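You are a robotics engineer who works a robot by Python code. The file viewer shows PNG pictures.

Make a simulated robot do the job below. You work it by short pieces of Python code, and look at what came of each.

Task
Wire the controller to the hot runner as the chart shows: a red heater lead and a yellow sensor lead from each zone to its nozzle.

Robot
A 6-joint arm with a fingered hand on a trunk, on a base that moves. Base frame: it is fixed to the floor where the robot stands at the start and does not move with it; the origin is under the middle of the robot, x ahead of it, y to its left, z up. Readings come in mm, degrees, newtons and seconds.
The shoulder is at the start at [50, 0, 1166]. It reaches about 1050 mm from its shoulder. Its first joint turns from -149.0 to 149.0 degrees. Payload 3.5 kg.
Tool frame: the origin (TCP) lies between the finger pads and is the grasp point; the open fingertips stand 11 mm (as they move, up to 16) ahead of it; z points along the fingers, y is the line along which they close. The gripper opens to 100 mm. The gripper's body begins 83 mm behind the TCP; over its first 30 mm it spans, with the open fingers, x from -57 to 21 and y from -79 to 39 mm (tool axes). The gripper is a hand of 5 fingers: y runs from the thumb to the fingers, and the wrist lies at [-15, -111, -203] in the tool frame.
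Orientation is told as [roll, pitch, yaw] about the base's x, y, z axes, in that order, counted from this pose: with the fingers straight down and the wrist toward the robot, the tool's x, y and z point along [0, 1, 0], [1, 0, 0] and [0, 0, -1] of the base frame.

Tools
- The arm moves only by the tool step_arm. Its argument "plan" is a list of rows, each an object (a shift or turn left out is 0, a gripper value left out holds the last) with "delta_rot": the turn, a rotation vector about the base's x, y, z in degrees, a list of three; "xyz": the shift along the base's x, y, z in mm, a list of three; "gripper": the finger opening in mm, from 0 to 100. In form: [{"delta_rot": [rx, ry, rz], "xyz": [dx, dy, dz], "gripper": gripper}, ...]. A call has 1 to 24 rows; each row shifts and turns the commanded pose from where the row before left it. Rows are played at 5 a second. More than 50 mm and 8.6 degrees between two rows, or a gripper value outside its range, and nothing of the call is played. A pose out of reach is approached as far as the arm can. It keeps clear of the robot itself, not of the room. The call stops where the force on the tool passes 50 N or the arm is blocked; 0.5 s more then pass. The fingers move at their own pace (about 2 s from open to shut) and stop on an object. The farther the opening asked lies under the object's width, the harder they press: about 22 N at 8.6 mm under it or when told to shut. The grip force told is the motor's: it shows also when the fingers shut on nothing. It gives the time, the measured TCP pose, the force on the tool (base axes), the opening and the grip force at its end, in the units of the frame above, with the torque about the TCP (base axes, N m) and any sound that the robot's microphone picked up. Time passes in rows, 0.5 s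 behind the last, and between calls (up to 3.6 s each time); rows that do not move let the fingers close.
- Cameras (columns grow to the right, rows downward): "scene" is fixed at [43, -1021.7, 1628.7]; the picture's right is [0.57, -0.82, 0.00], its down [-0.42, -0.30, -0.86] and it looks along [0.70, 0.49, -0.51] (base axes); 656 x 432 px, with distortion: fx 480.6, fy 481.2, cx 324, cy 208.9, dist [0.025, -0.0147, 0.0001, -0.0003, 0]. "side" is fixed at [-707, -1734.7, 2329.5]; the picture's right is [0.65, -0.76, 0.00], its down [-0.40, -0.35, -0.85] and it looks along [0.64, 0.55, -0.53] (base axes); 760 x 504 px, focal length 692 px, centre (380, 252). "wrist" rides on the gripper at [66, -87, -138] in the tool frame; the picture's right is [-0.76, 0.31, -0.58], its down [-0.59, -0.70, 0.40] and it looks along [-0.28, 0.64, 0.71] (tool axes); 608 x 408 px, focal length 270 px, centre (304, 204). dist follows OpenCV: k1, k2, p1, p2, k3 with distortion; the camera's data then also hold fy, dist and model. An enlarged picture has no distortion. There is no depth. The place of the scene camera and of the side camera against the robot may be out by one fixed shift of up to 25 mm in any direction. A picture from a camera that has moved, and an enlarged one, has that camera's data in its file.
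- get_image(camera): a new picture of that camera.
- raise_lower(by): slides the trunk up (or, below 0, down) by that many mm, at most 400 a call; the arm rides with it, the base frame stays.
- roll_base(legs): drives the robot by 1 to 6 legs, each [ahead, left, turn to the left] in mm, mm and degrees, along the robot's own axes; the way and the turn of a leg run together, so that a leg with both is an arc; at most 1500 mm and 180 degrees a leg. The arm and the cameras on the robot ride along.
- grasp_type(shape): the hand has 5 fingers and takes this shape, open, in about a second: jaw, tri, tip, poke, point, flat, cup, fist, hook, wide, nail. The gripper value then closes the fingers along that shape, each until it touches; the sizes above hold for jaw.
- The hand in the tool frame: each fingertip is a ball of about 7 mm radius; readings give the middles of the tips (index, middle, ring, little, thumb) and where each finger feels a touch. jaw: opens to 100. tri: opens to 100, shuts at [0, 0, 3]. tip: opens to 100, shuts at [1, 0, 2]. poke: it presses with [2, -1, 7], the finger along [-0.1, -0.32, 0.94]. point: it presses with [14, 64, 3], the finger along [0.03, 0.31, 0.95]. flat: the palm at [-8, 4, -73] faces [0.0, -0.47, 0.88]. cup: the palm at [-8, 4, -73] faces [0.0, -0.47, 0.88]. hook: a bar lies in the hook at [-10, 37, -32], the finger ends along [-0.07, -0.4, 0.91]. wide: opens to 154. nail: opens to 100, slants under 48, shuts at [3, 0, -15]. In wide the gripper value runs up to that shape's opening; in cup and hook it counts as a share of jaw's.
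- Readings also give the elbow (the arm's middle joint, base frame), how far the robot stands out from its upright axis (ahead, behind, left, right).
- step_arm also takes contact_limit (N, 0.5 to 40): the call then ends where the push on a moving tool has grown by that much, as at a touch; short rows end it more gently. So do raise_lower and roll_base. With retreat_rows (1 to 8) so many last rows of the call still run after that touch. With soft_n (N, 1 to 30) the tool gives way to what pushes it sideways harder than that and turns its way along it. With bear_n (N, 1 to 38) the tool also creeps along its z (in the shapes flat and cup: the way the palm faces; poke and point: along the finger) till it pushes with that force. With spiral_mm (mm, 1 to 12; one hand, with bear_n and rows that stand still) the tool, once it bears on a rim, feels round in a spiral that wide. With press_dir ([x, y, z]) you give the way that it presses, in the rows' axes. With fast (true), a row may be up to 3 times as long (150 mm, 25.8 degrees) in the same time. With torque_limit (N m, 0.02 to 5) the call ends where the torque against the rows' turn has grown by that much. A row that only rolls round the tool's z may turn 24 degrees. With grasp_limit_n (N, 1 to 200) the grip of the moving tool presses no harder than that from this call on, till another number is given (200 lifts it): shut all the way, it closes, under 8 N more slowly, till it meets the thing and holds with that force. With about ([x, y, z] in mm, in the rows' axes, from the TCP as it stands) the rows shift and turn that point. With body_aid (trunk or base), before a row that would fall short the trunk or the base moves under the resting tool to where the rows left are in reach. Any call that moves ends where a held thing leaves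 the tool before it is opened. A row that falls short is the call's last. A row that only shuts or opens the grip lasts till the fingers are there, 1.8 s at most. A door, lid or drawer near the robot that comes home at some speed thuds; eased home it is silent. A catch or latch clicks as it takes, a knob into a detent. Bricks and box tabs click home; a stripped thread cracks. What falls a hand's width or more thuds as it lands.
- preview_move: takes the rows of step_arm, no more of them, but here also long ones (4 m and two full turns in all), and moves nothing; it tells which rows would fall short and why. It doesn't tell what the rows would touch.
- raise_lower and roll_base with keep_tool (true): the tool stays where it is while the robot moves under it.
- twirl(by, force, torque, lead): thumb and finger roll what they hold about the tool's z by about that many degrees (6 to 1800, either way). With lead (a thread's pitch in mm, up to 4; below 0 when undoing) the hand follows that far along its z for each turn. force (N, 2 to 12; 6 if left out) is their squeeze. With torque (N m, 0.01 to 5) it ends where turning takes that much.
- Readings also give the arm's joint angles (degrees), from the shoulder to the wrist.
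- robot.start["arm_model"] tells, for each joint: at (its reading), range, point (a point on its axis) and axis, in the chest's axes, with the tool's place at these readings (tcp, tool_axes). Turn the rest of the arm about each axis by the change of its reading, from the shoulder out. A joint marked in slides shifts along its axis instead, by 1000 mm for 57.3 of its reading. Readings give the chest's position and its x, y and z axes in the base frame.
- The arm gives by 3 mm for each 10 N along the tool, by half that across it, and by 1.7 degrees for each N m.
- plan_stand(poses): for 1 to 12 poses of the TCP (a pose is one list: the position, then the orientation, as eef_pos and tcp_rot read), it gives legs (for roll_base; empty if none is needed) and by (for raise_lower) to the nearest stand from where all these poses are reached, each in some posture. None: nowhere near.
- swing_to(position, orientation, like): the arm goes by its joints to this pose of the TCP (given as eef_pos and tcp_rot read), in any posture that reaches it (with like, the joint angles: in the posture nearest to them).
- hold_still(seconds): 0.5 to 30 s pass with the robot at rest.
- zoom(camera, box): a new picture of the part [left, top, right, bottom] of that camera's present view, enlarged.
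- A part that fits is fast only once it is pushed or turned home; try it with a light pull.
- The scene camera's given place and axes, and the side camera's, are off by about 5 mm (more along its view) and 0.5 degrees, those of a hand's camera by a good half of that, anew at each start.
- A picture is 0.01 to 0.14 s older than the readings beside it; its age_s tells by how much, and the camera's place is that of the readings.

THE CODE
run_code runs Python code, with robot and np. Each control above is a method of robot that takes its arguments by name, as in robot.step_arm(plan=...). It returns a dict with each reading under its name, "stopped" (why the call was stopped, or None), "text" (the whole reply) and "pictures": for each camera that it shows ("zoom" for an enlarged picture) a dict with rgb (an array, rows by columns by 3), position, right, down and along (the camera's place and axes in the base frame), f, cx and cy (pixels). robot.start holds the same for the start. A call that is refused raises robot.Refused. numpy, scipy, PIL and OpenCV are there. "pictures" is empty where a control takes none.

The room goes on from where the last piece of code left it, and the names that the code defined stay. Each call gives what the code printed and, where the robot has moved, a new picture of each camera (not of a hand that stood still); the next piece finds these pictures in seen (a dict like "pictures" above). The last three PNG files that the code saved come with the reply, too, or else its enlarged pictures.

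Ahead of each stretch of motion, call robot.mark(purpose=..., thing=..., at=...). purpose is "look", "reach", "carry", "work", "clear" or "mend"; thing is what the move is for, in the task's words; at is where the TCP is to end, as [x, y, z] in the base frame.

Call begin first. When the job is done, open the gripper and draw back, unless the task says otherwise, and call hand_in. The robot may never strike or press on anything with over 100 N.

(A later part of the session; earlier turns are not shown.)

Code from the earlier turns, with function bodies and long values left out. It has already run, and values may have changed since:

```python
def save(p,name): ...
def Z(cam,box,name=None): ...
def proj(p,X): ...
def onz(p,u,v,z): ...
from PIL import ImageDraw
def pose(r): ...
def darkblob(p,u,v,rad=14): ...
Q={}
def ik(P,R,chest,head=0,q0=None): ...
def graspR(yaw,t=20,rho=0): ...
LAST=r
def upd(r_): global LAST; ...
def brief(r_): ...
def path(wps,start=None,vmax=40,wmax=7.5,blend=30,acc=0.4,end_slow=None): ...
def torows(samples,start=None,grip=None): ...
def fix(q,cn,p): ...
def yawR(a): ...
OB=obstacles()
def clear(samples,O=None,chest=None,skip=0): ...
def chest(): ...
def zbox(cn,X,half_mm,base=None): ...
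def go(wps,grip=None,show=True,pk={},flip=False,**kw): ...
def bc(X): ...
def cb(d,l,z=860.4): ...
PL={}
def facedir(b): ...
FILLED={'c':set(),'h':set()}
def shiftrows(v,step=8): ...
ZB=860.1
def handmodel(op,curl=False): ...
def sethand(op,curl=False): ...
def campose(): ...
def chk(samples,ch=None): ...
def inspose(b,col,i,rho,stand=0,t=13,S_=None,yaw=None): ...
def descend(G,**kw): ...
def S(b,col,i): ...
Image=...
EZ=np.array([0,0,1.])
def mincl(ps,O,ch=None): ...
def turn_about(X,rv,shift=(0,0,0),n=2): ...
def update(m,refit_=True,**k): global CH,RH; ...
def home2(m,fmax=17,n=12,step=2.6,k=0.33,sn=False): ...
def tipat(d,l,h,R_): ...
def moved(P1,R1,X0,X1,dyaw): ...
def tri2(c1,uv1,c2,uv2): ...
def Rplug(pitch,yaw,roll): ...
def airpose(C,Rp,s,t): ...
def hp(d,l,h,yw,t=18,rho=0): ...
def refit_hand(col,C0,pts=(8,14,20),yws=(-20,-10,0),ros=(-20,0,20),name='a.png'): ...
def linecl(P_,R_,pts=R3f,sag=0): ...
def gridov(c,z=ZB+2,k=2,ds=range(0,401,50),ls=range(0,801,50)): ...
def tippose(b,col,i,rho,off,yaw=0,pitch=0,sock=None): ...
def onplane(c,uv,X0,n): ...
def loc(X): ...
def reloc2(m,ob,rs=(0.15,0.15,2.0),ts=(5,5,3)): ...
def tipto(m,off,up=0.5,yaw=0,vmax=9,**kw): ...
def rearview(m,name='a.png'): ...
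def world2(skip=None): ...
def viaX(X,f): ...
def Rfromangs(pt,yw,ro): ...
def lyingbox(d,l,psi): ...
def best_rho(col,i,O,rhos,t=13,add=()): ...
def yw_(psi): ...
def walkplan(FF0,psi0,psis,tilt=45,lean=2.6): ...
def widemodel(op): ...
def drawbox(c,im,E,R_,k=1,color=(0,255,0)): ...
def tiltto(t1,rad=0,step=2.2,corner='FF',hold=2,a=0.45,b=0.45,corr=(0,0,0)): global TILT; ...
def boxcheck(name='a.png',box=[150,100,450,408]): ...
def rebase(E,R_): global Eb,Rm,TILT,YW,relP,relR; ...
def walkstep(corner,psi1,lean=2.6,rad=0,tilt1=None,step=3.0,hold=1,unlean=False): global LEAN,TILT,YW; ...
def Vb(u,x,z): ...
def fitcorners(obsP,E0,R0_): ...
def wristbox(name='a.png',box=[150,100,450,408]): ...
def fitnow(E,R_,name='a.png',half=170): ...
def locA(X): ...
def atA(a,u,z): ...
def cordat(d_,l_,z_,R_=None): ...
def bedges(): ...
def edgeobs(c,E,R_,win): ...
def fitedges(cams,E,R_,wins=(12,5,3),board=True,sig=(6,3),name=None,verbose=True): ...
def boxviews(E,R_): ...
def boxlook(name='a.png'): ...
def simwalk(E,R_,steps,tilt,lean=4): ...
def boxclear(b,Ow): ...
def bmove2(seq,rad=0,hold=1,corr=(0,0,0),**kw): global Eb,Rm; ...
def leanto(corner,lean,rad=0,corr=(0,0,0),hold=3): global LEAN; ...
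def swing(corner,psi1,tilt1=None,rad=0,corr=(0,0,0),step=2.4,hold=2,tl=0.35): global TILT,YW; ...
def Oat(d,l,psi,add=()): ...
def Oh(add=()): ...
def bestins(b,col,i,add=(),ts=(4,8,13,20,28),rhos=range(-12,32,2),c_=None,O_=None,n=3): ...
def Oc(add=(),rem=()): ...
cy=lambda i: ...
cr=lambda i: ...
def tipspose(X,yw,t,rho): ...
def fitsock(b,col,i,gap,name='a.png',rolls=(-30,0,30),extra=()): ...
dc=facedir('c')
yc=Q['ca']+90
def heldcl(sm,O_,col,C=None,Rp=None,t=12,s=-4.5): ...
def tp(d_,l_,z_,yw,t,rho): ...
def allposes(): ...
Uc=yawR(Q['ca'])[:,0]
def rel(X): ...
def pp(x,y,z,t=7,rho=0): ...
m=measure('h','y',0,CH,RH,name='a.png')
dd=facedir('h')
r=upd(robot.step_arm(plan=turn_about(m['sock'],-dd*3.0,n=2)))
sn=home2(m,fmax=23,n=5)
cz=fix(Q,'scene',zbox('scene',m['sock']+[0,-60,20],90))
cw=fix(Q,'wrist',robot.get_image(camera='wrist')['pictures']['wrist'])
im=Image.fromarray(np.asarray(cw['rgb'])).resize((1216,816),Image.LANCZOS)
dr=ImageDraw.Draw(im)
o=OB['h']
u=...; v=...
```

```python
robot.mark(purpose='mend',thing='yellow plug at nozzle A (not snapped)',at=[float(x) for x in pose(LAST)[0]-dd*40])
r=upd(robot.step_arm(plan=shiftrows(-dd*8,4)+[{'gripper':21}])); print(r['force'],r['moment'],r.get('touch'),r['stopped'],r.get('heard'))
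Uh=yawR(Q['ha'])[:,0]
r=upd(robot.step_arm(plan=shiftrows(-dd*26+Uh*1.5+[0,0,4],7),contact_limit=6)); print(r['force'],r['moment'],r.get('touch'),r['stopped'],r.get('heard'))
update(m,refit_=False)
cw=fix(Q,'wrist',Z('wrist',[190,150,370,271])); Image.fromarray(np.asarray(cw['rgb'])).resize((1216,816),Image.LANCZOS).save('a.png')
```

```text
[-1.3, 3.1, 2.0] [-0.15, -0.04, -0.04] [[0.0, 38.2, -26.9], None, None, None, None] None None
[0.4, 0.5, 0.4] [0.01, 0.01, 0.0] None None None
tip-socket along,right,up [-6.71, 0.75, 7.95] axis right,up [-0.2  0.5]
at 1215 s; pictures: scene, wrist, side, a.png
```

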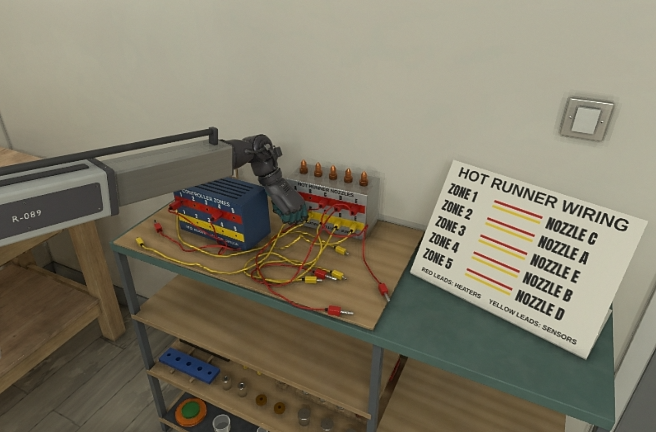

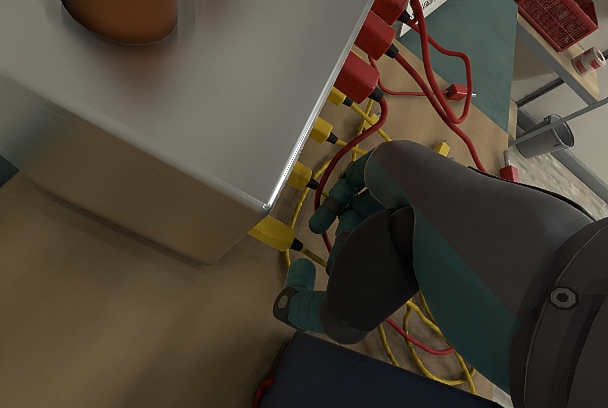

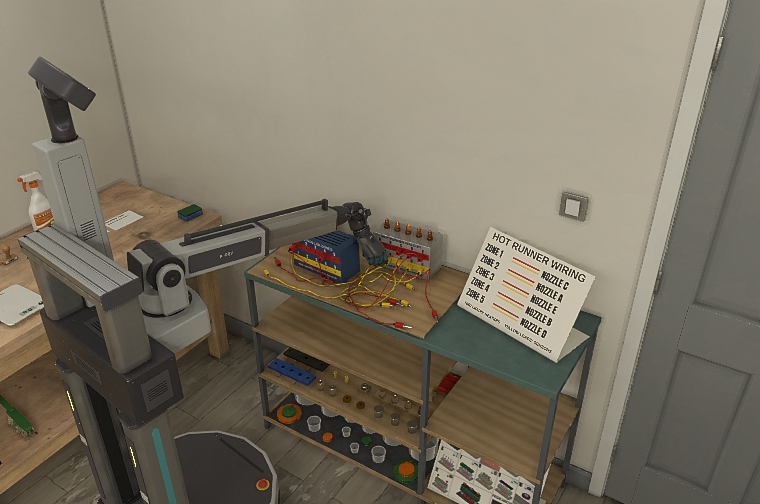

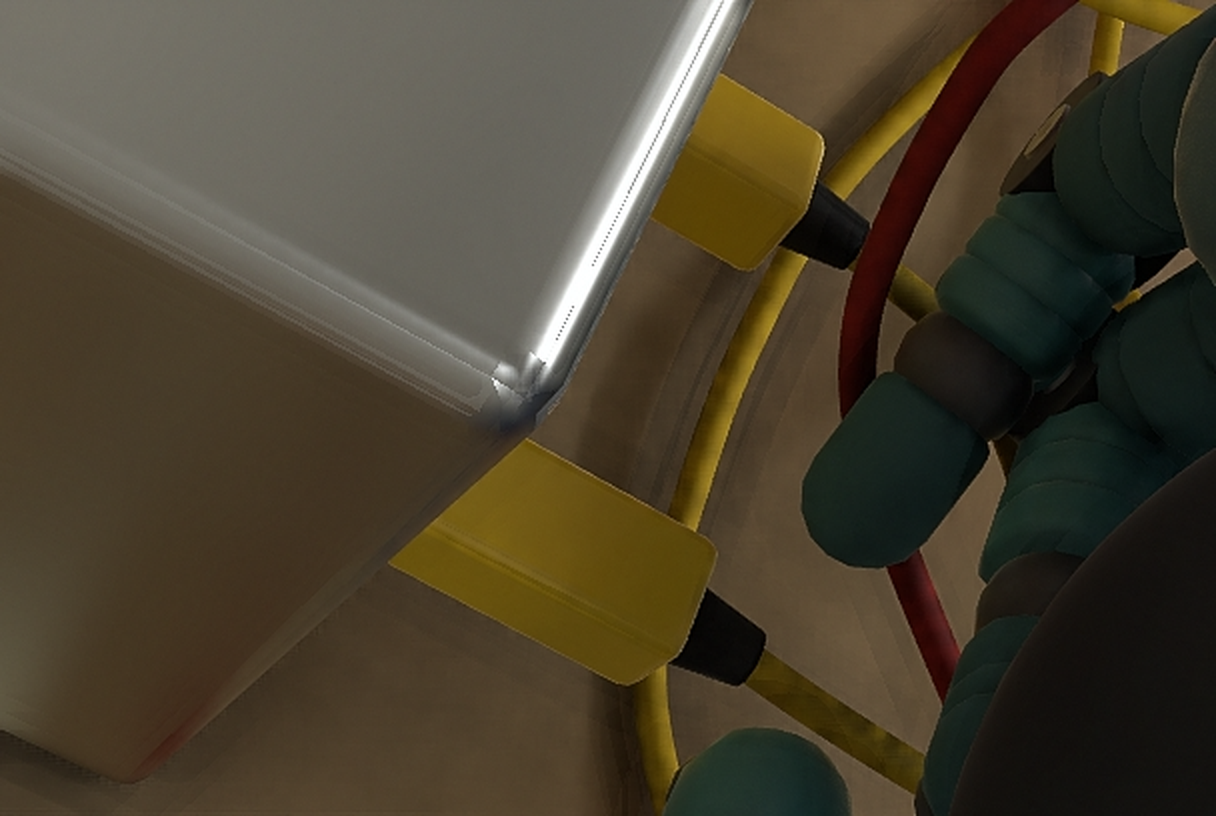

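```python
zy=m['sock'][2]
for nm,uv in (('A',(756,660)),('B',(858,248))):
    X=onz(cw,uv[0]/2,uv[1]/2,zy); e=X-m['sock']; print(nm,np.round([e@dd,e@Uh],1))
Ca,Ra=fitsock('h','y',0,3,'b.png'); _=fitsock('h','y',1,0,None)
```

```text
A [-41.1   0.3]
B [-34.6  45.7]
('h', 'y', 0) off along,right,up [-0.29, -1.05, 0.44] [ 1.  11.8  7.2] [(374, 0)] 6.4
('h', 'y', 1) off along,right,up [-1.4, -0.59, 0.13] [-2.2 10.5  6.7] [(188, 0)] 12.0
at 1215 s; pictures: b.png
```

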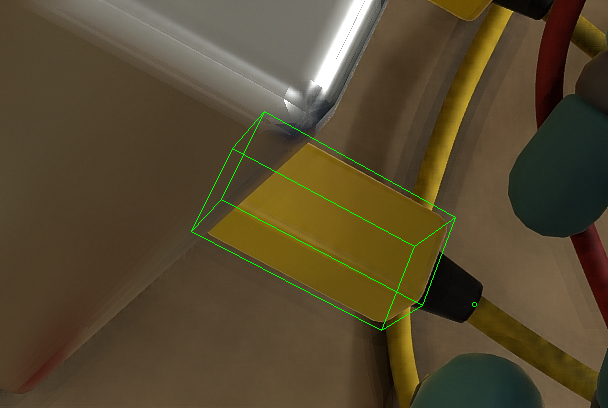

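```python
yh_=Q['ha']+90; sethand(21); O=world2()
G=tipspose(np.r_[Ca[:2],zy]-dd*22,yh_,7,15); print(mincl([G],O),mincl([(G[0]+dd*8,G[1])],O))
r=descend(G,contact_limit=5)
Pc,Rc,Pn,Rn=campose(); e=Pc-G[0]; print('err',np.round([e@dd,e@Uh,e[2]],1))
pre=[{'xyz':[float(x) for x in -e*0.9]}] if np.linalg.norm(e)>1.2 else []
r=upd(robot.step_arm(plan=pre+[{'gripper':0}],grasp_limit_n=20)); brief(r)
pz=Z('wrist',[270,210,372,278],'a.png')
```

```text
(2.8, 'c', 14) (0.7, 'hy1', 3)
down [919.6, -294.0, 890.1] [-0.4, -1.1, 0.3] None None
err [-1.  -0.8  0.2]
stopped: None | t: 1218.1 | eef_pos: [918.4, -294.8, 890.2] | tcp_rot: [6.9, 14.6, -78.9] | force: [-2.0, -0.6, 0.6] | moment: [-0.01, -0.03, -0.02] | grip_width: 0.0 | grasp_force: 11.6 | fingertips: [[5.1, 5.9, -16.5], [-9.5, -14.4, -39.3], [-23.9, -18.0, -47.1], [-32.9, -17.1, -57.8], [2.1, -8.2, -16.6]] | touch: [[4.9, 2.1, -14.6], None, None, None, [4.6, -4.0, -13.7]] | joint angles: [8.3, 82.1, 0.0, 15.3, -20.6, -70.1, 79.1] | joints allow a turn about the tool's z of: [30.0, -140.0]
at 1218 s; pictures: scene, wrist, side, a.png
```

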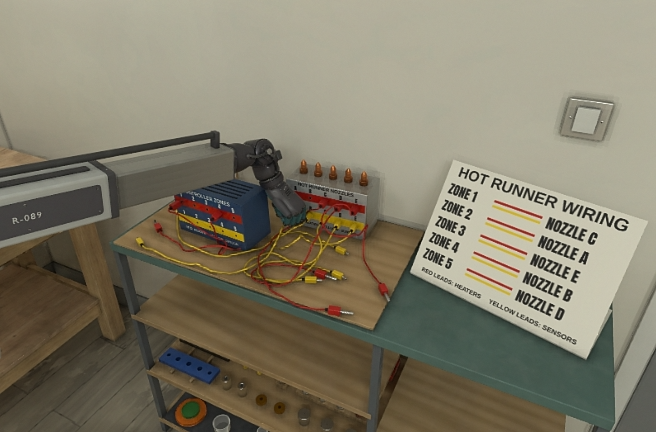

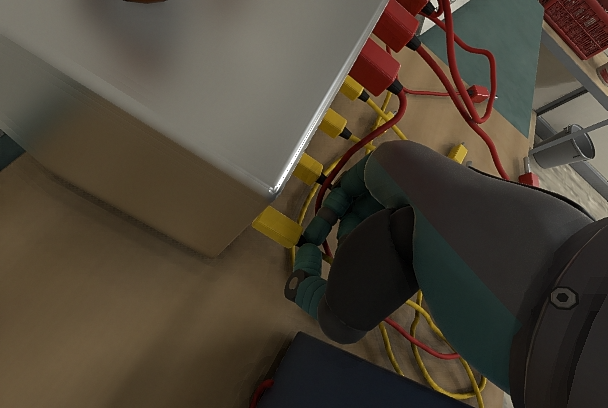

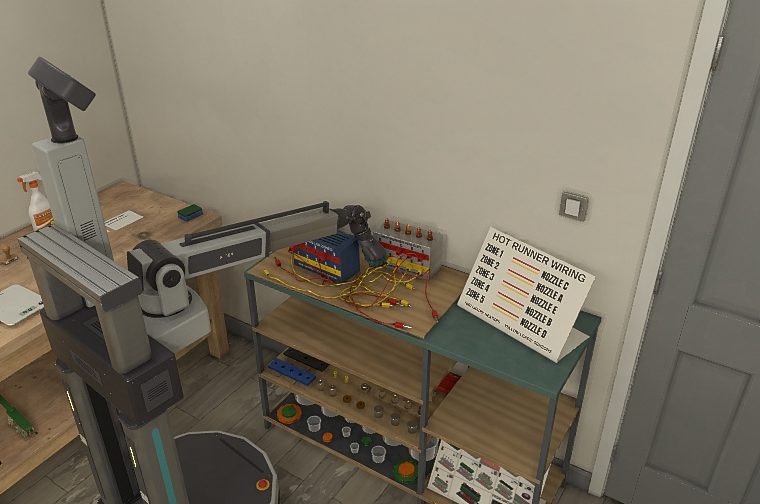

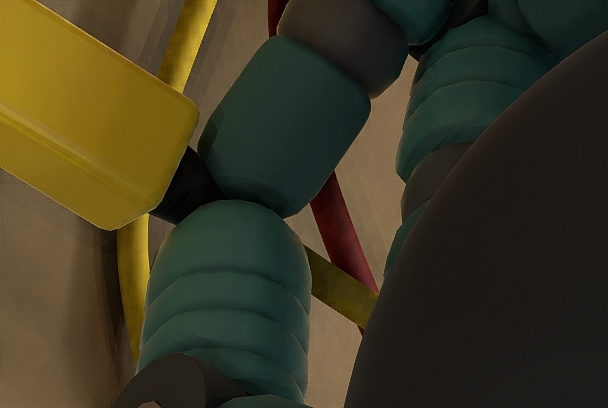

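```python
import inspect
P_s=pose(LAST)[0].copy()
robot.mark(purpose='work',thing='yellow lead plug into nozzle A',at=[float(x) for x in P_s+dd*8])
sn=False
for i in range(10):
    F=np.array(LAST['force']); f=-F@dd; lat=F+dd*f; lat=lat*0.25*(np.linalg.norm(lat)>2); lat=lat*min(1,1.0/max(np.linalg.norm(lat),1e-6))
    if f>24 or (sn and f>14): break
    r=upd(robot.step_arm(plan=[{'xyz':[float(x) for x in dd*2.2+lat]}]))
    sn=sn or 'snap' in str(r.get('heard'))
    F=np.array(r['force']); print(round((pose(r)[0]-P_s)@dd,1),np.round([F@dd,F@Uh,F[2]],1),r['moment'],r.get('heard'),r['stopped'],r.get('grip force'))
    if r['stopped']: break
brief(LAST)
```

```text
2.7 [-6.1  0.2  1. ] [0.04, -0.07, -0.03] None None None
2.0 [-7.1  1.4 -0.4] [0.03, -0.1, -0.08] None None None
4.5 [-8.5  1.3  1.2] [0.03, -0.13, -0.06] None None None
5.5 [-11.9   0.8   1.8] [0.06, -0.14, -0.09] None None None
8.7 [-13.    1.1   1.4] [0.02, -0.14, -0.14] snap None None
10.6 [-15.2   0.8   0.9] [0.02, -0.19, -0.17] None None None
stopped: None | t: 1222.3 | eef_pos: [929.1, -294.3, 891.0] | tcp_rot: [6.9, 14.6, -78.9] | force: [-14.7, -3.8, 0.9] | moment: [0.02, -0.19, -0.17] | grip_width: 0.0 | grasp_force: 4.3 | fingertips: [[5.2, 5.4, -15.4], [-8.2, -14.3, -38.0], [-23.1, -18.2, -45.8], [-31.9, -16.9, -53.7], [0.4, -8.8, -15.8]] | touch: [[8.7, 2.8, -11.2], None, None, None, [2.4, -3.5, -12.1]] | joint angles: [8.2, 82.2, 0.0, 15.9, -20.6, -70.3, 79.2] | joints allow a turn about the tool's z of: [30.0, -130.0]
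at 1222 s; pictures: scene, wrist, side
```

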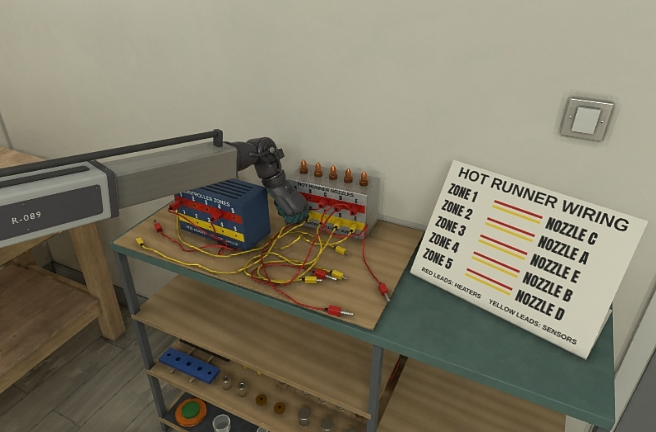

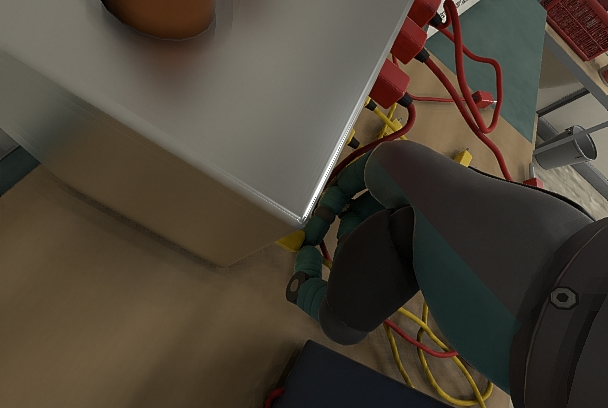

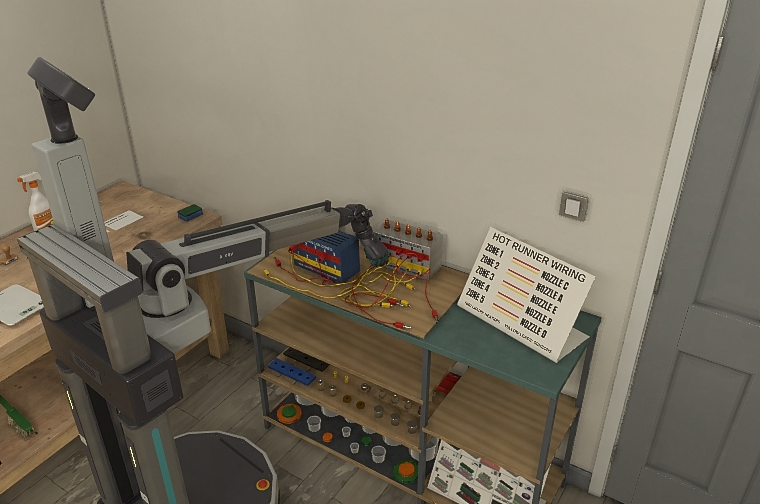

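```python
FILLED['h'].add(('y',0))
P1,R1=pose(LAST); print(bc(P1),P1[2]-ZB, chest())
O_=Oc()
print(list(O_.keys()))
sethand(20)
for back in (0,4,8,14,20,28):
    for right in (0,8):
        ps=[(P1-dd*back+Uh*right+EZ*z,R1) for z in (0,10,25,50,80,110,140,170)]
        print(back,right,[mincl([p],{k:v for k,v in O_.items() if not k.startswith('hy0')})[:2] for p in ps])
print(Uh,dc,yc,Uc,S('c','r',0),bc(S('c','r',0)))
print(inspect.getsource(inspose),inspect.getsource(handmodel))
```

```text
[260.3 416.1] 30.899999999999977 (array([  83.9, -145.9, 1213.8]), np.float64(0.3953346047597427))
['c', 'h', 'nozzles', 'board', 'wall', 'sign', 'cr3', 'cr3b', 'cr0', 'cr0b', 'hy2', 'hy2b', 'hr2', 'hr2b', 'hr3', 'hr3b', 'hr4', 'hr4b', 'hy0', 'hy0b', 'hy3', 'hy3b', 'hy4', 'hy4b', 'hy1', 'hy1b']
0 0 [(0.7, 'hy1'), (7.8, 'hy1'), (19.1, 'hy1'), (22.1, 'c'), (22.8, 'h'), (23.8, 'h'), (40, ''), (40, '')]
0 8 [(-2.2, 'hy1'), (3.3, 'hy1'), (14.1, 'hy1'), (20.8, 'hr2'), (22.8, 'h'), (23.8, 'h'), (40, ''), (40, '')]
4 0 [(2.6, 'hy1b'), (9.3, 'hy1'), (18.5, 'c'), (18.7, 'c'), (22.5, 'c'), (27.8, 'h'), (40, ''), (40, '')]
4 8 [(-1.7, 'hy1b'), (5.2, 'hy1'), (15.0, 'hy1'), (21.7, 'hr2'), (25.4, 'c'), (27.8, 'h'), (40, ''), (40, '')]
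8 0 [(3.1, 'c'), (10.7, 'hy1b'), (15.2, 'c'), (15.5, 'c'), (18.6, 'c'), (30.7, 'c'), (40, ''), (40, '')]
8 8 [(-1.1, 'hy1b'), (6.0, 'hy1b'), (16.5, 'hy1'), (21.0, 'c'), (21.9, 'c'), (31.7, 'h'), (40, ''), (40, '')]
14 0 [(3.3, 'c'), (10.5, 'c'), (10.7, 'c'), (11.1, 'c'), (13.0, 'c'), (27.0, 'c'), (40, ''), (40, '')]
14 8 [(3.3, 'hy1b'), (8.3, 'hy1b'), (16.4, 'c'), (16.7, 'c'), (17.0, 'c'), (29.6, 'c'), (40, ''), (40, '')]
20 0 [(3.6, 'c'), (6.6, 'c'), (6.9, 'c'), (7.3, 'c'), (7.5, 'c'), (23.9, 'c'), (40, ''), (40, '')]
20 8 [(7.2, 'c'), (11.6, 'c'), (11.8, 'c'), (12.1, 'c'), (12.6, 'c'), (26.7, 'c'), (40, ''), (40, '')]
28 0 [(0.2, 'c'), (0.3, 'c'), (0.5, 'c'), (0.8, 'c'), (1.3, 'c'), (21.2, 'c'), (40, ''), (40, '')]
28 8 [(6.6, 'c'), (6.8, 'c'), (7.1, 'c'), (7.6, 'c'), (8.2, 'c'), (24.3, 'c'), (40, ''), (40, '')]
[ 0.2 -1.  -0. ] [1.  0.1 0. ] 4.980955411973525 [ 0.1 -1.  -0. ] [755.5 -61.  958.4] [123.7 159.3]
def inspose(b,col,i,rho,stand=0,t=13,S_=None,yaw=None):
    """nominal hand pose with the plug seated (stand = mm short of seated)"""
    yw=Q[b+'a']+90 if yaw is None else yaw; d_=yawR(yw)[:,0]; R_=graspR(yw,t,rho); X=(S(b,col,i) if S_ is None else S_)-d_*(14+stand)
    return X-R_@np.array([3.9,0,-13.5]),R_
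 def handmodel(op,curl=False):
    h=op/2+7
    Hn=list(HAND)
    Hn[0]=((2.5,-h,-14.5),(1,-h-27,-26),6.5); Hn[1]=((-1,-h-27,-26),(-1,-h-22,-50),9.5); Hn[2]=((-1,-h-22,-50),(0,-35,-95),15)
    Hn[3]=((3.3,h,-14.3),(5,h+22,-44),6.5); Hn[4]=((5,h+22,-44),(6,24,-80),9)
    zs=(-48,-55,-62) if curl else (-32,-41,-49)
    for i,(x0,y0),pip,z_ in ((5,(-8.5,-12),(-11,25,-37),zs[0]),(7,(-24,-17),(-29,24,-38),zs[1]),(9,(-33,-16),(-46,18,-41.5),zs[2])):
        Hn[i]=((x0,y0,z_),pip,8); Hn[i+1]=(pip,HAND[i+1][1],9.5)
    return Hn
at 1222 s; pictures: none, as the robot has not moved
```

```python
c=fix(Q,'scene',zbox('scene',cb(150,400,ZB+50),190)); Image.fromarray(gridov(c,k=2)).save('/tmp/a.png')
c=fix(Q,'side',zbox('side',cb(150,400,ZB+50),200)); Image.fromarray(gridov(c,k=1.6,ds=[],ls=[])).save('/tmp/b.png')
```

```text
at 1222 s; pictures: a.png, b.png
```

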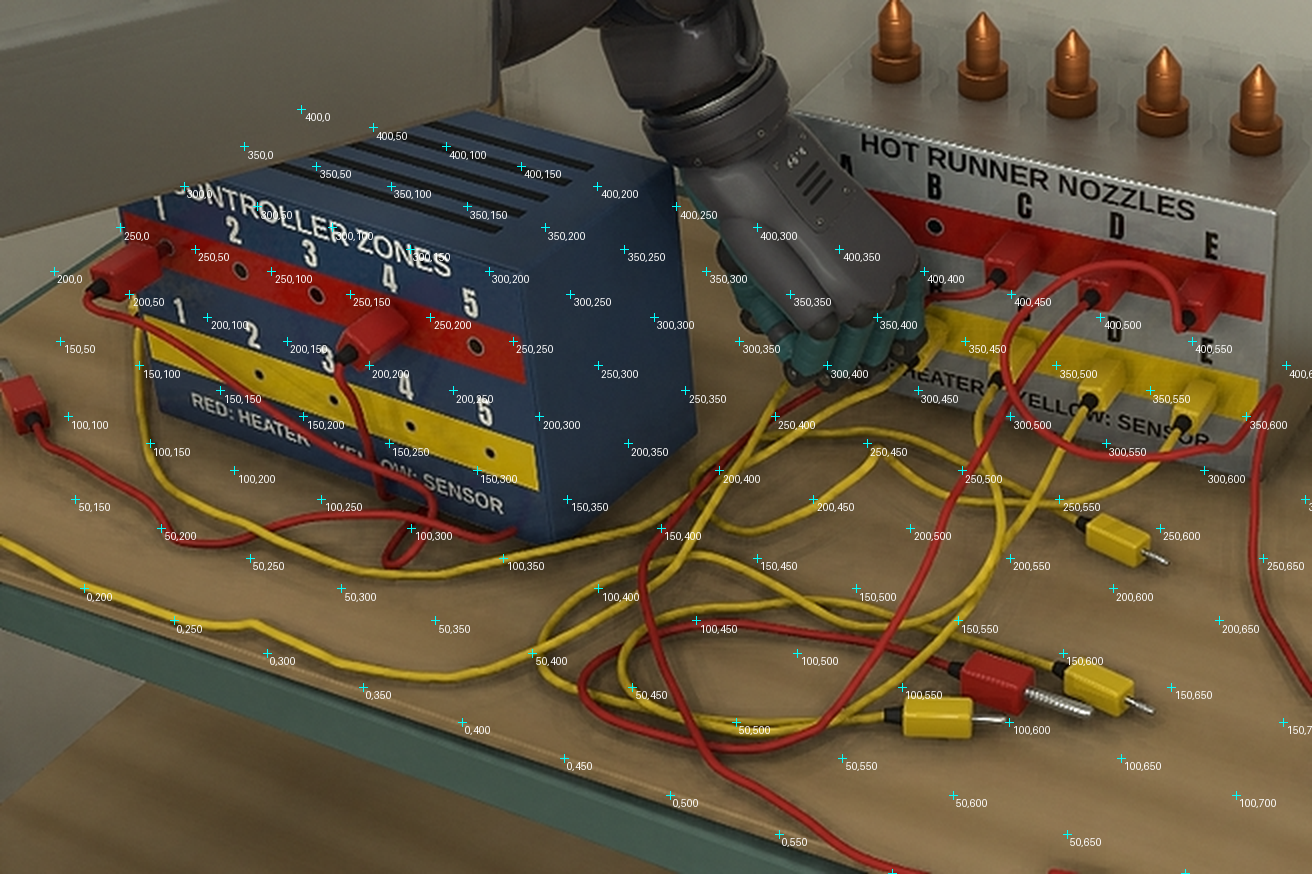

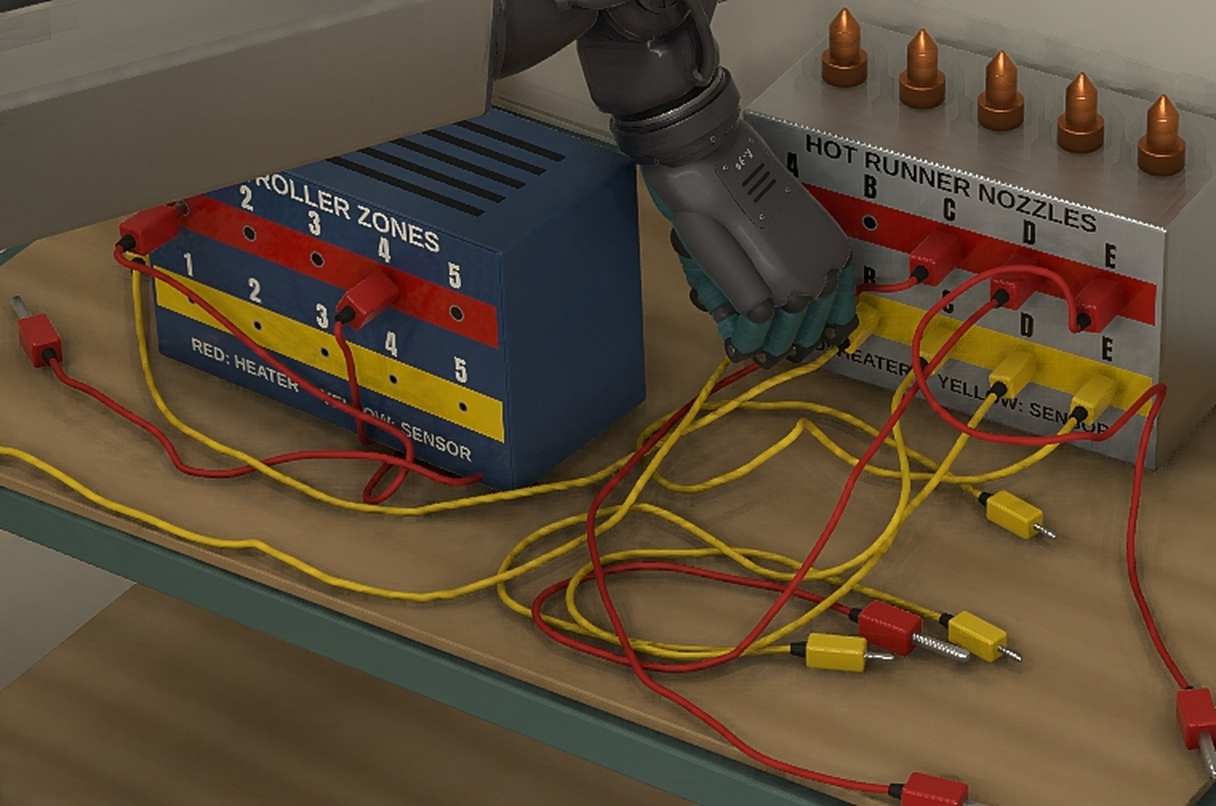

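```python
sethand(16,True)
ch0=chest()[0]
for t in (4,8,12):
  for x in (46,56,66,76,86):
    ch=np.array([x,-146,1214.])
    A_=[inspose('c','r',0,0,st,t=t) for st in (11,25,40)]
    B_=[inspose('h','r',1,-6,st,t=t) for st in (45,0)]
    C_=[inspose('h','r',0,6,st,t=t) for st in (45,0)]
    print(t,x,[ik(*p,ch,0)[3].round(1) for p in A_+B_+C_],chk(A_+B_+C_,ch))
print(bestins('h','r',1,ts=(4,8,10,13,16),rhos=range(-24,24,2)))
print(bestins('h','r',0,add=[('h','r',1)],ts=(0,4,8,10,13,16),rhos=range(-24,24,2)))
```

```text
4 46 [np.float64(8.4), np.float64(7.6), np.float64(6.8), np.float64(16.4), np.float64(18.9), np.float64(16.2), np.float64(18.7)] [(4, 3, np.float64(18.9))]
4 56 [np.float64(7.9), np.float64(7.1), np.float64(6.3), np.float64(15.9), np.float64(18.3), np.float64(15.6), np.float64(18.1)] []
4 66 [np.float64(7.3), np.float64(6.5), np.float64(5.7), np.float64(15.3), np.float64(17.7), np.float64(15.1), np.float64(17.5)] []
4 76 [np.float64(6.8), np.float64(6.0), np.float64(5.2), np.float64(14.7), np.float64(17.2), np.float64(14.5), np.float64(17.0)] []
4 86 [np.float64(6.2), np.float64(5.5), np.float64(4.6), np.float64(14.2), np.float64(16.6), np.float64(13.9), np.float64(16.4)] []
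8 46 [np.float64(7.7), np.float64(6.9), np.float64(6.1), np.float64(15.7), np.float64(18.2), np.float64(15.5), np.float64(18.0)] []
8 56 [np.float64(7.2), np.float64(6.4), np.float64(5.6), np.float64(15.2), np.float64(17.6), np.float64(14.9), np.float64(17.4)] []
8 66 [np.float64(6.6), np.float64(5.8), np.float64(5.0), np.float64(14.6), np.float64(17.0), np.float64(14.4), np.float64(16.8)] []
8 76 [np.float64(6.1), np.float64(5.3), np.float64(4.5), np.float64(14.0), np.float64(16.5), np.float64(13.8), np.float64(16.2)] []
8 86 [np.float64(5.5), np.float64(4.8), np.float64(4.0), np.float64(13.5), np.float64(15.9), np.float64(13.2), np.float64(15.7)] []
12 46 [np.float64(7.0), np.float64(6.2), np.float64(5.4), np.float64(15.1), np.float64(17.5), np.float64(14.8), np.float64(17.3)] []
12 56 [np.float64(6.5), np.float64(5.7), np.float64(4.9), np.float64(14.5), np.float64(16.9), np.float64(14.2), np.float64(16.7)] []
12 66 [np.float64(5.9), np.float64(5.2), np.float64(4.3), np.float64(13.9), np.float64(16.4), np.float64(13.7), np.float64(16.1)] []
12 76 [np.float64(5.4), np.float64(4.6), np.float64(3.8), np.float64(13.4), np.float64(15.8), np.float64(13.1), np.float64(15.6)] []
12 86 [np.float64(4.9), np.float64(4.1), np.float64(3.3), np.float64(12.8), np.float64(15.2), np.float64(12.5), np.float64(15.0)] []
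[((4.9, 'h', 4), 4, -24, 13), ((7.0, 'h', 4), 8, -22, 16), ((7.1, 'h', 3), 10, -20, 18), ((7.2, 'h', 3), 13, -20, 20), ((7.2, 'h', 3), 16, -18, 22)]
[((2.6, 'h', 4), 0, -6, 11), ((4.3, 'c', 2), 4, 4, 12), ((3.6, 'c', 2), 8, 6, 16), ((2.8, 'c', 2), 10, 6, 17), ((2.5, 'hr1', 3), 13, 8, 19), ((2.1, 'c', 2), 16, 8, 22)]
at 1222 s; pictures: none, as the robot has not moved
```

```python
Xr=S('c','r',0)-dc*(25+5)
Hov=tipspose(Xr-dc*32+EZ*32,yc,10,-6)
P1b=P1-dd*6
Rmid=graspR(yc,8,0)
W=[(P1b-dd*1+EZ*25+Uh*1,R1),(P1b-dd*2+EZ*150,R1),(tp(190,340,190,yc,8,5)),(tp(75,200,185,yc,10,-4)),Hov]
sm=path(W,start=(P1b,R1),vmax=42,blend=25)
sethand(20)
O_=Oc(); O2={k:v for k,v in O_.items() if not k.startswith('hy0')}
print(len(sm),chk(sm),clear(sm,O2))
print([mincl([p],O2)[0] for p in sm])
```

```text
14 [] {'c': (16.6, 0, 2), 'h': (27.2, 0, 11), 'nozzles': (37.6, 0, 16), 'cr0': (27.1, 13, 0), 'cr0b': (25.8, 13, 0), 'hr2': (29.1, 1, 4), 'hr2b': (31.5, 1, 4), 'hy1': (14.4, 0, 3), 'hy1b': (14.8, 0, 3)}
[14.4, 16.6, 20.2, 39.0, 40, 37.6, 34.3, 34.3, 34.5, 35.1, 40, 40, 33.5, 25.8]
at 1222 s; pictures: none, as the robot has not moved
```

```python
robot.mark(purpose='clear',thing='yellow plug seated in nozzle A',at=[float(x) for x in P1b+EZ*150])
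r=upd(robot.step_arm(plan=[{'xyz':[float(x) for x in -dd*6]},{'gripper':20}])); brief(r)
Pn,Rn=pose(LAST)
r=upd(robot.step_arm(plan=shiftrows(Uh*1-dd*1+EZ*26,9),contact_limit=6)); print(r['force'],r['stopped'],r.get('touch'))
```

```text
stopped: None | t: 1223.5 | eef_pos: [927.0, -293.0, 890.5] | tcp_rot: [7.1, 14.3, -78.6] | force: [-0.3, 1.5, 1.8] | moment: [-0.12, 0.01, 0.01] | grip_width: 20.9 | grasp_force: 0.0 | fingertips: [[3.1, 18.3, -13.6], [-9.0, -11.8, -31.6], [-23.9, -17.3, -39.1], [-33.1, -15.6, -49.0], [2.9, -18.1, -15.4]] | touch: [[0.8, 41.0, -26.8], None, None, None, None] | joint angles: [8.1, 82.2, 0.0, 15.8, -20.7, -70.1, 79.0] | joints allow a turn about the tool's z of: [30.0, -140.0]
[0.2, -0.1, -0.7] None None
at 1225 s; pictures: scene, wrist, side
```

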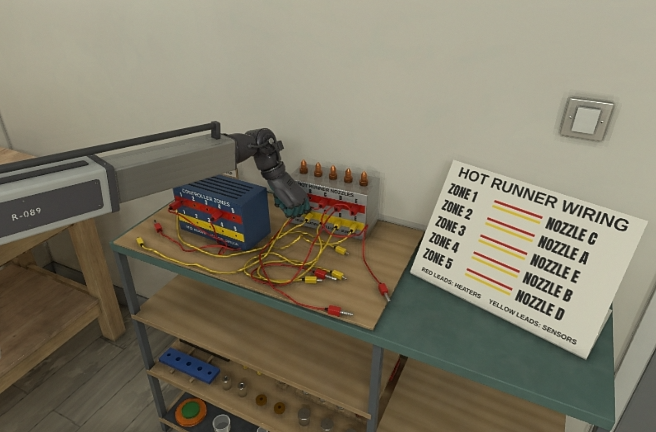

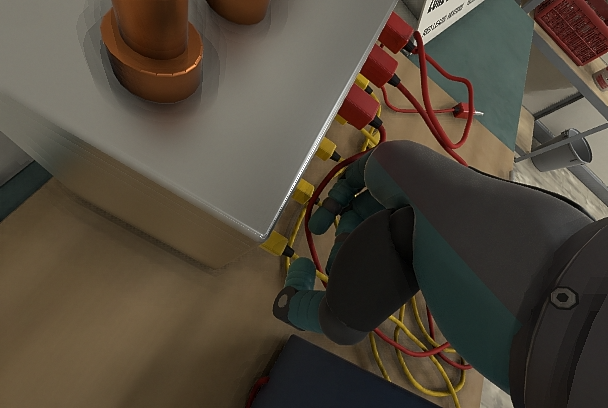

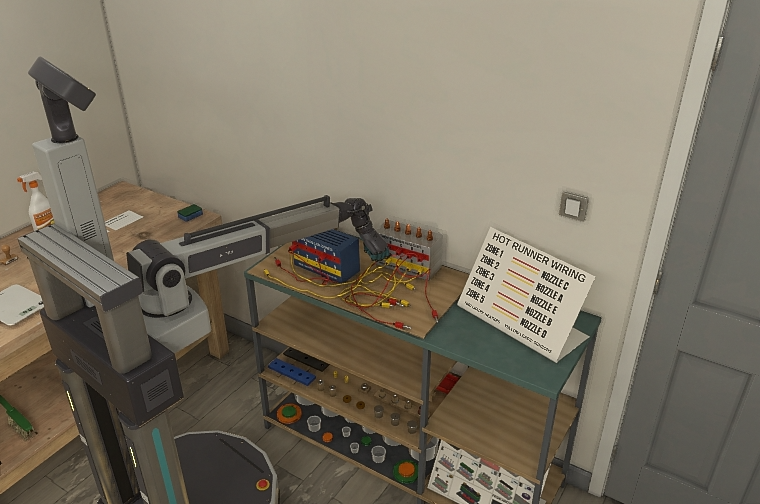

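```python
Pn,Rn=pose(LAST)
W=[(Pn-dd*3+EZ*125,Rn),(tp(190,340,190,yc,8,5)),(tp(75,200,185,yc,10,-4)),Hov]
sm=path(W,vmax=42,blend=25); sethand(25); print(chk(sm),clear(sm,O2))
robot.mark(purpose='reach',thing='red lead plug parked in zone 1',at=[float(x) for x in Hov[0]])
r=go(W,grip=26,pk=dict(vmax=42,blend=25))
C3,Rp3=fitsock('c','r',0,11,name='/tmp/a.png')
```

```text
[] {'c': (18.0, 0, 2), 'h': (24.6, 0, 11), 'cr0': (27.7, 12, 0), 'cr0b': (26.6, 12, 0), 'hr2': (25.4, 0, 4), 'hr2b': (28.0, 0, 4), 'hy1': (30.0, 0, 3), 'hy1b': (32.5, 0, 3)}
stopped: None | t: 1228.5 | eef_pos: [694.3, -66.8, 975.0] | tcp_rot: [9.7, -5.7, -85.0] | force: [-0.5, -0.2, -0.5] | moment: [0.03, 0.03, 0.01] | grip_width: 26.9 | grasp_force: 0.1 | fingertips: [[2.6, 21.2, -14.0], [-9.0, -11.8, -31.6], [-23.9, -17.3, -39.1], [-33.1, -15.6, -49.0], [1.7, -21.1, -15.2]] | joint angles: [-21.7, 84.3, 0.0, 3.5, -43.5, -89.9, 112.3] | joints allow a turn about the tool's z of: [70.0, -30.0]
('c', 'r', 0) off along,right,up [-1.1, -1.87, 2.08] [ 0.3  4.7 -4. ] [(594, 16)] 14.3
at 1229 s; pictures: scene, wrist, side, a.png
```

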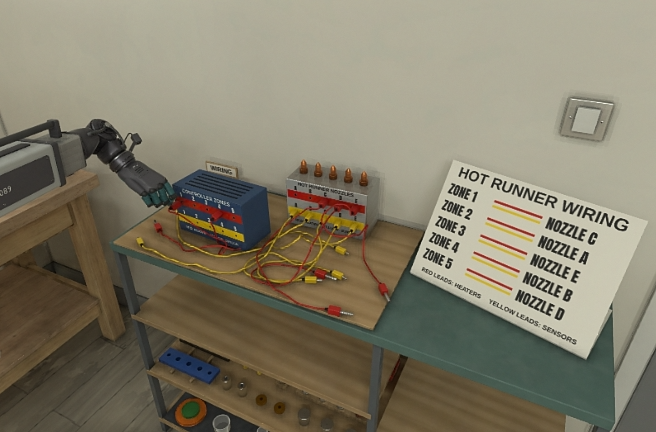

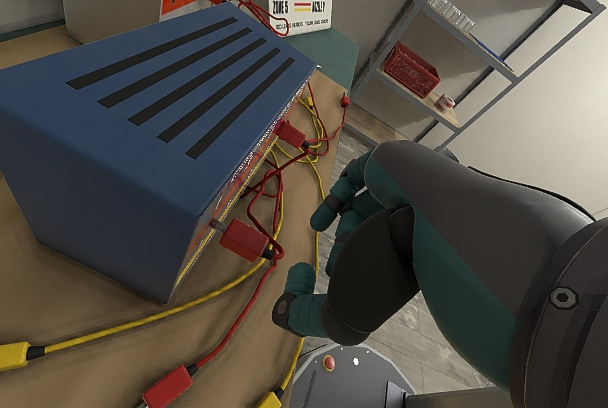

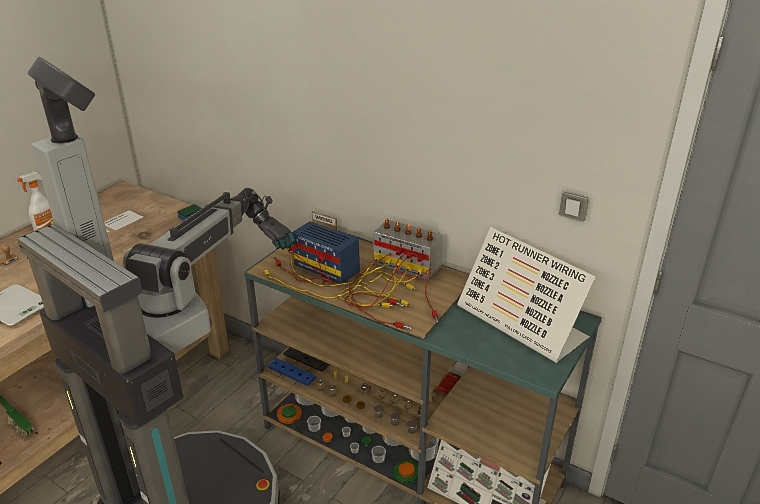

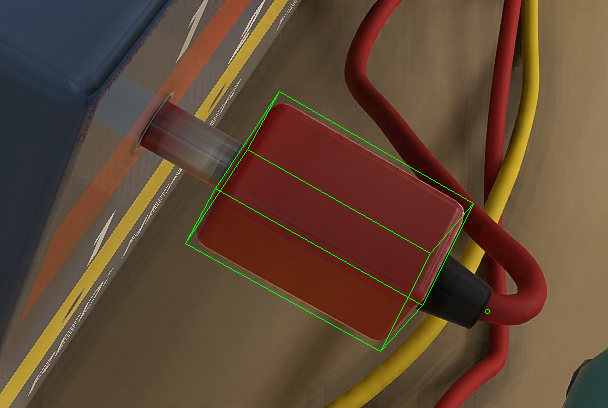

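```python
print({k:(bc(np.r_[v[0][:2],ZB]).round(0),round(v[1])) for k,v in PL.items()})
w0=robot.get_image(camera='wrist')['pictures']['wrist']; cw=fix(Q,'wrist',w0)
for nm,uv in dict(Ry4=(8,356),Rr4=(168,388),Ly1=(270,404)).items(): print(nm,bc(onz(cw,*uv,ZB+7)) if True else 0)
p=Z('wrist',[190,100,360,290]); Image.fromarray(np.asarray(p['rgb'])).resize((1216,816),Image.LANCZOS).save('/tmp/a.png')
c=fix(Q,'scene',zbox('scene',cb(90,290,ZB+20),70)); Image.fromarray(gridov(c,k=2)).save('/tmp/b.png')
c=fix(Q,'scene',zbox('scene',cb(110,110,ZB+20),100)); Image.fromarray(gridov(c,k=2)).save('/tmp/c.png')
```

```text
{'Lr4': (array([281., 201.]), 56), 'Ry5': (array([227., 590.]), -93), 'Ry3': (array([133., 627.]), -94), 'Rr2': (array([112., 587.]), -82), 'Ry2': (array([ 83., 589.]), -62), 'Rr1': (array([ 14., 671.]), -43), 'Rr4': (array([93., 80.]), 64), 'Ry4': (array([193.,  64.]), 42), 'Rr5': (array([129., 746.]), -133)}
Ry4 [190.   69.2]
Rr4 [94.4 79.4]
Ly1 [16.3 90.5]
at 1229 s; pictures: a.png, b.png, c.png
```

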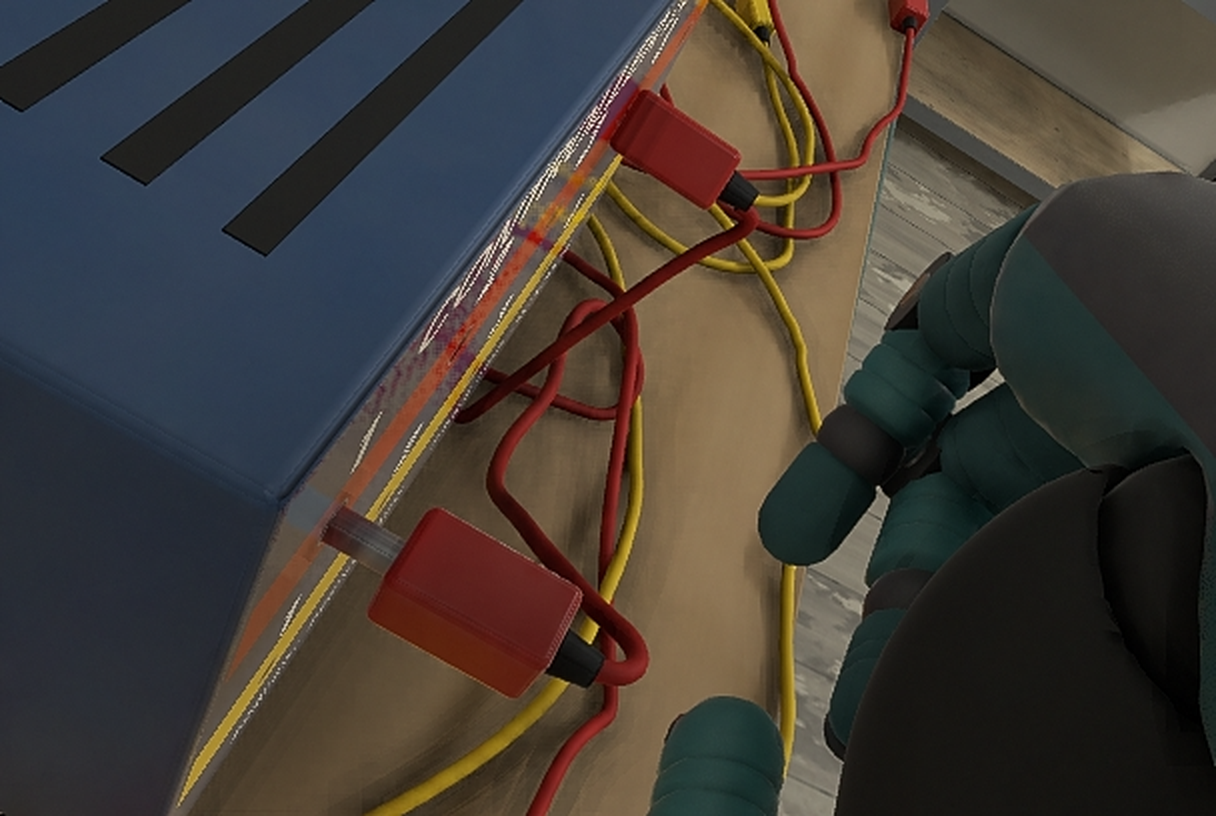

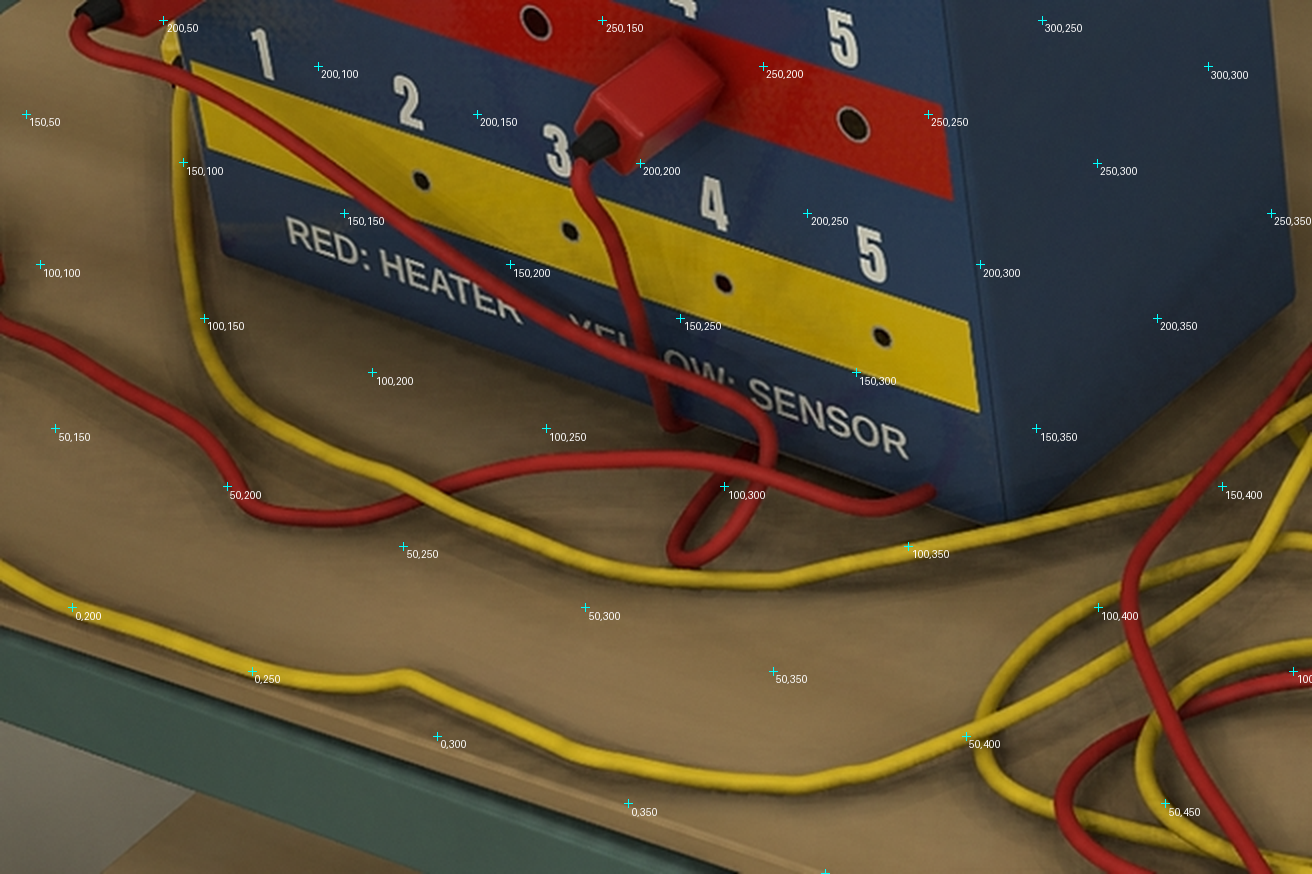

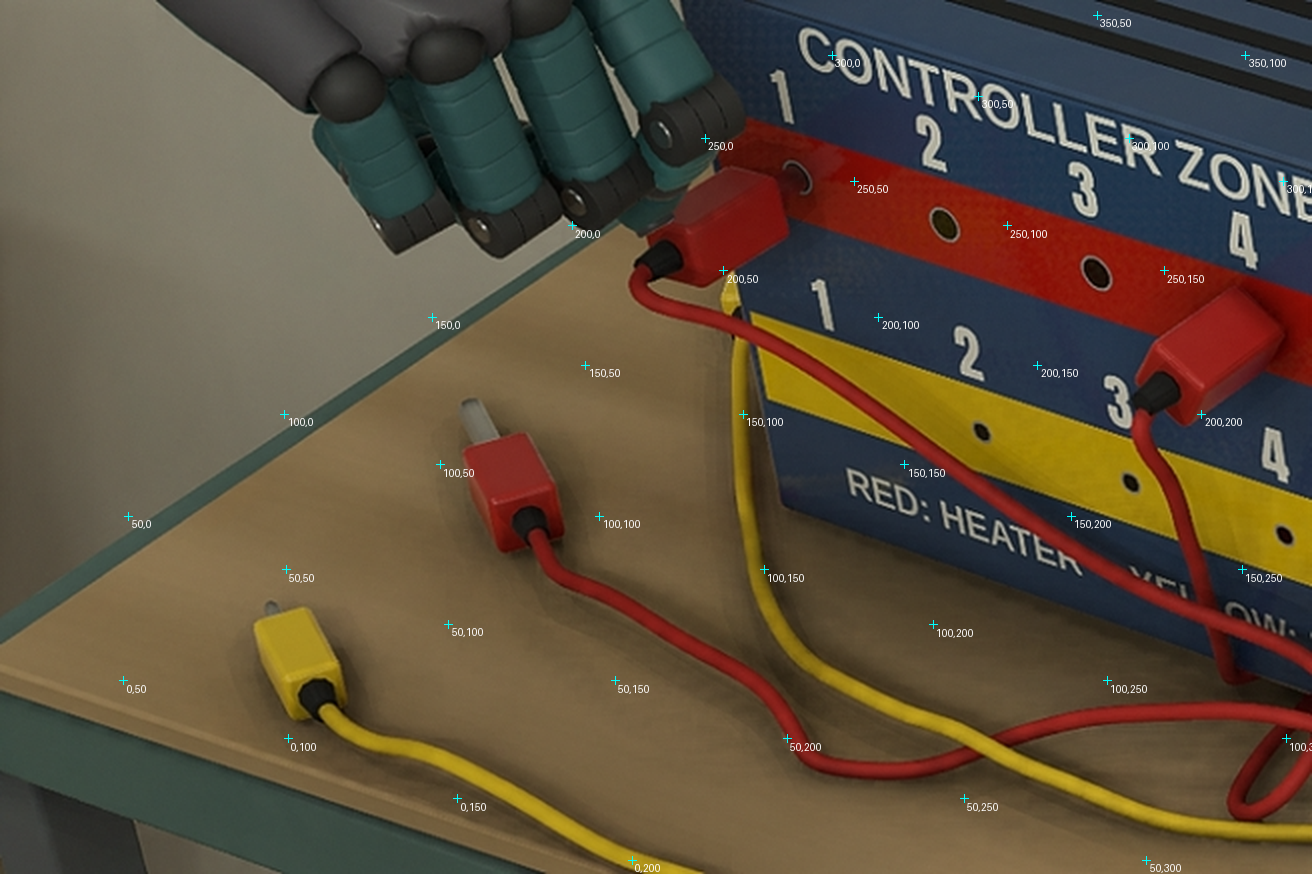

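```python
PL['Ly1']=(cb(16,85)[:2],75.)
G=tipspose(C3-Rp3[:,0]*5,4.7,10,-4)
Pc,Rc,Pn,Rn=campose()
sm=path([(G[0]+EZ*18-dc*4,G[1]),G],start=(Pc,Rc),vmax=14,blend=8); sethand(26)
O_=Oc(rem=[('c','r',0)]); print(len(sm),clear(sm,O_),chk(sm))
robot.mark(purpose='reach',thing='red lead plug parked in zone 1',at=[float(x) for x in G[0]])
r=upd(robot.step_arm(plan=torows(sm,start=(Pc,Rc)))); print(r['force'],r.get('touch'),r['stopped'])
Pc,Rc,Pn,Rn=campose(); print('err',(Pc-G[0]).round(1))
c=fix(Q,'scene',zbox('scene',C3,40)); save(c,'/tmp/a.png')
c=fix(Q,'wrist',zbox('wrist',C3,35)); save(c,'/tmp/b.png')
```

```text
5 {'c': (24.3, 4, 3)} []
[0.3, -0.9, -0.4] None None
err [ 0.  -2.4 -0.1]
at 1230 s; pictures: scene, wrist, side, a.png, b.png
```

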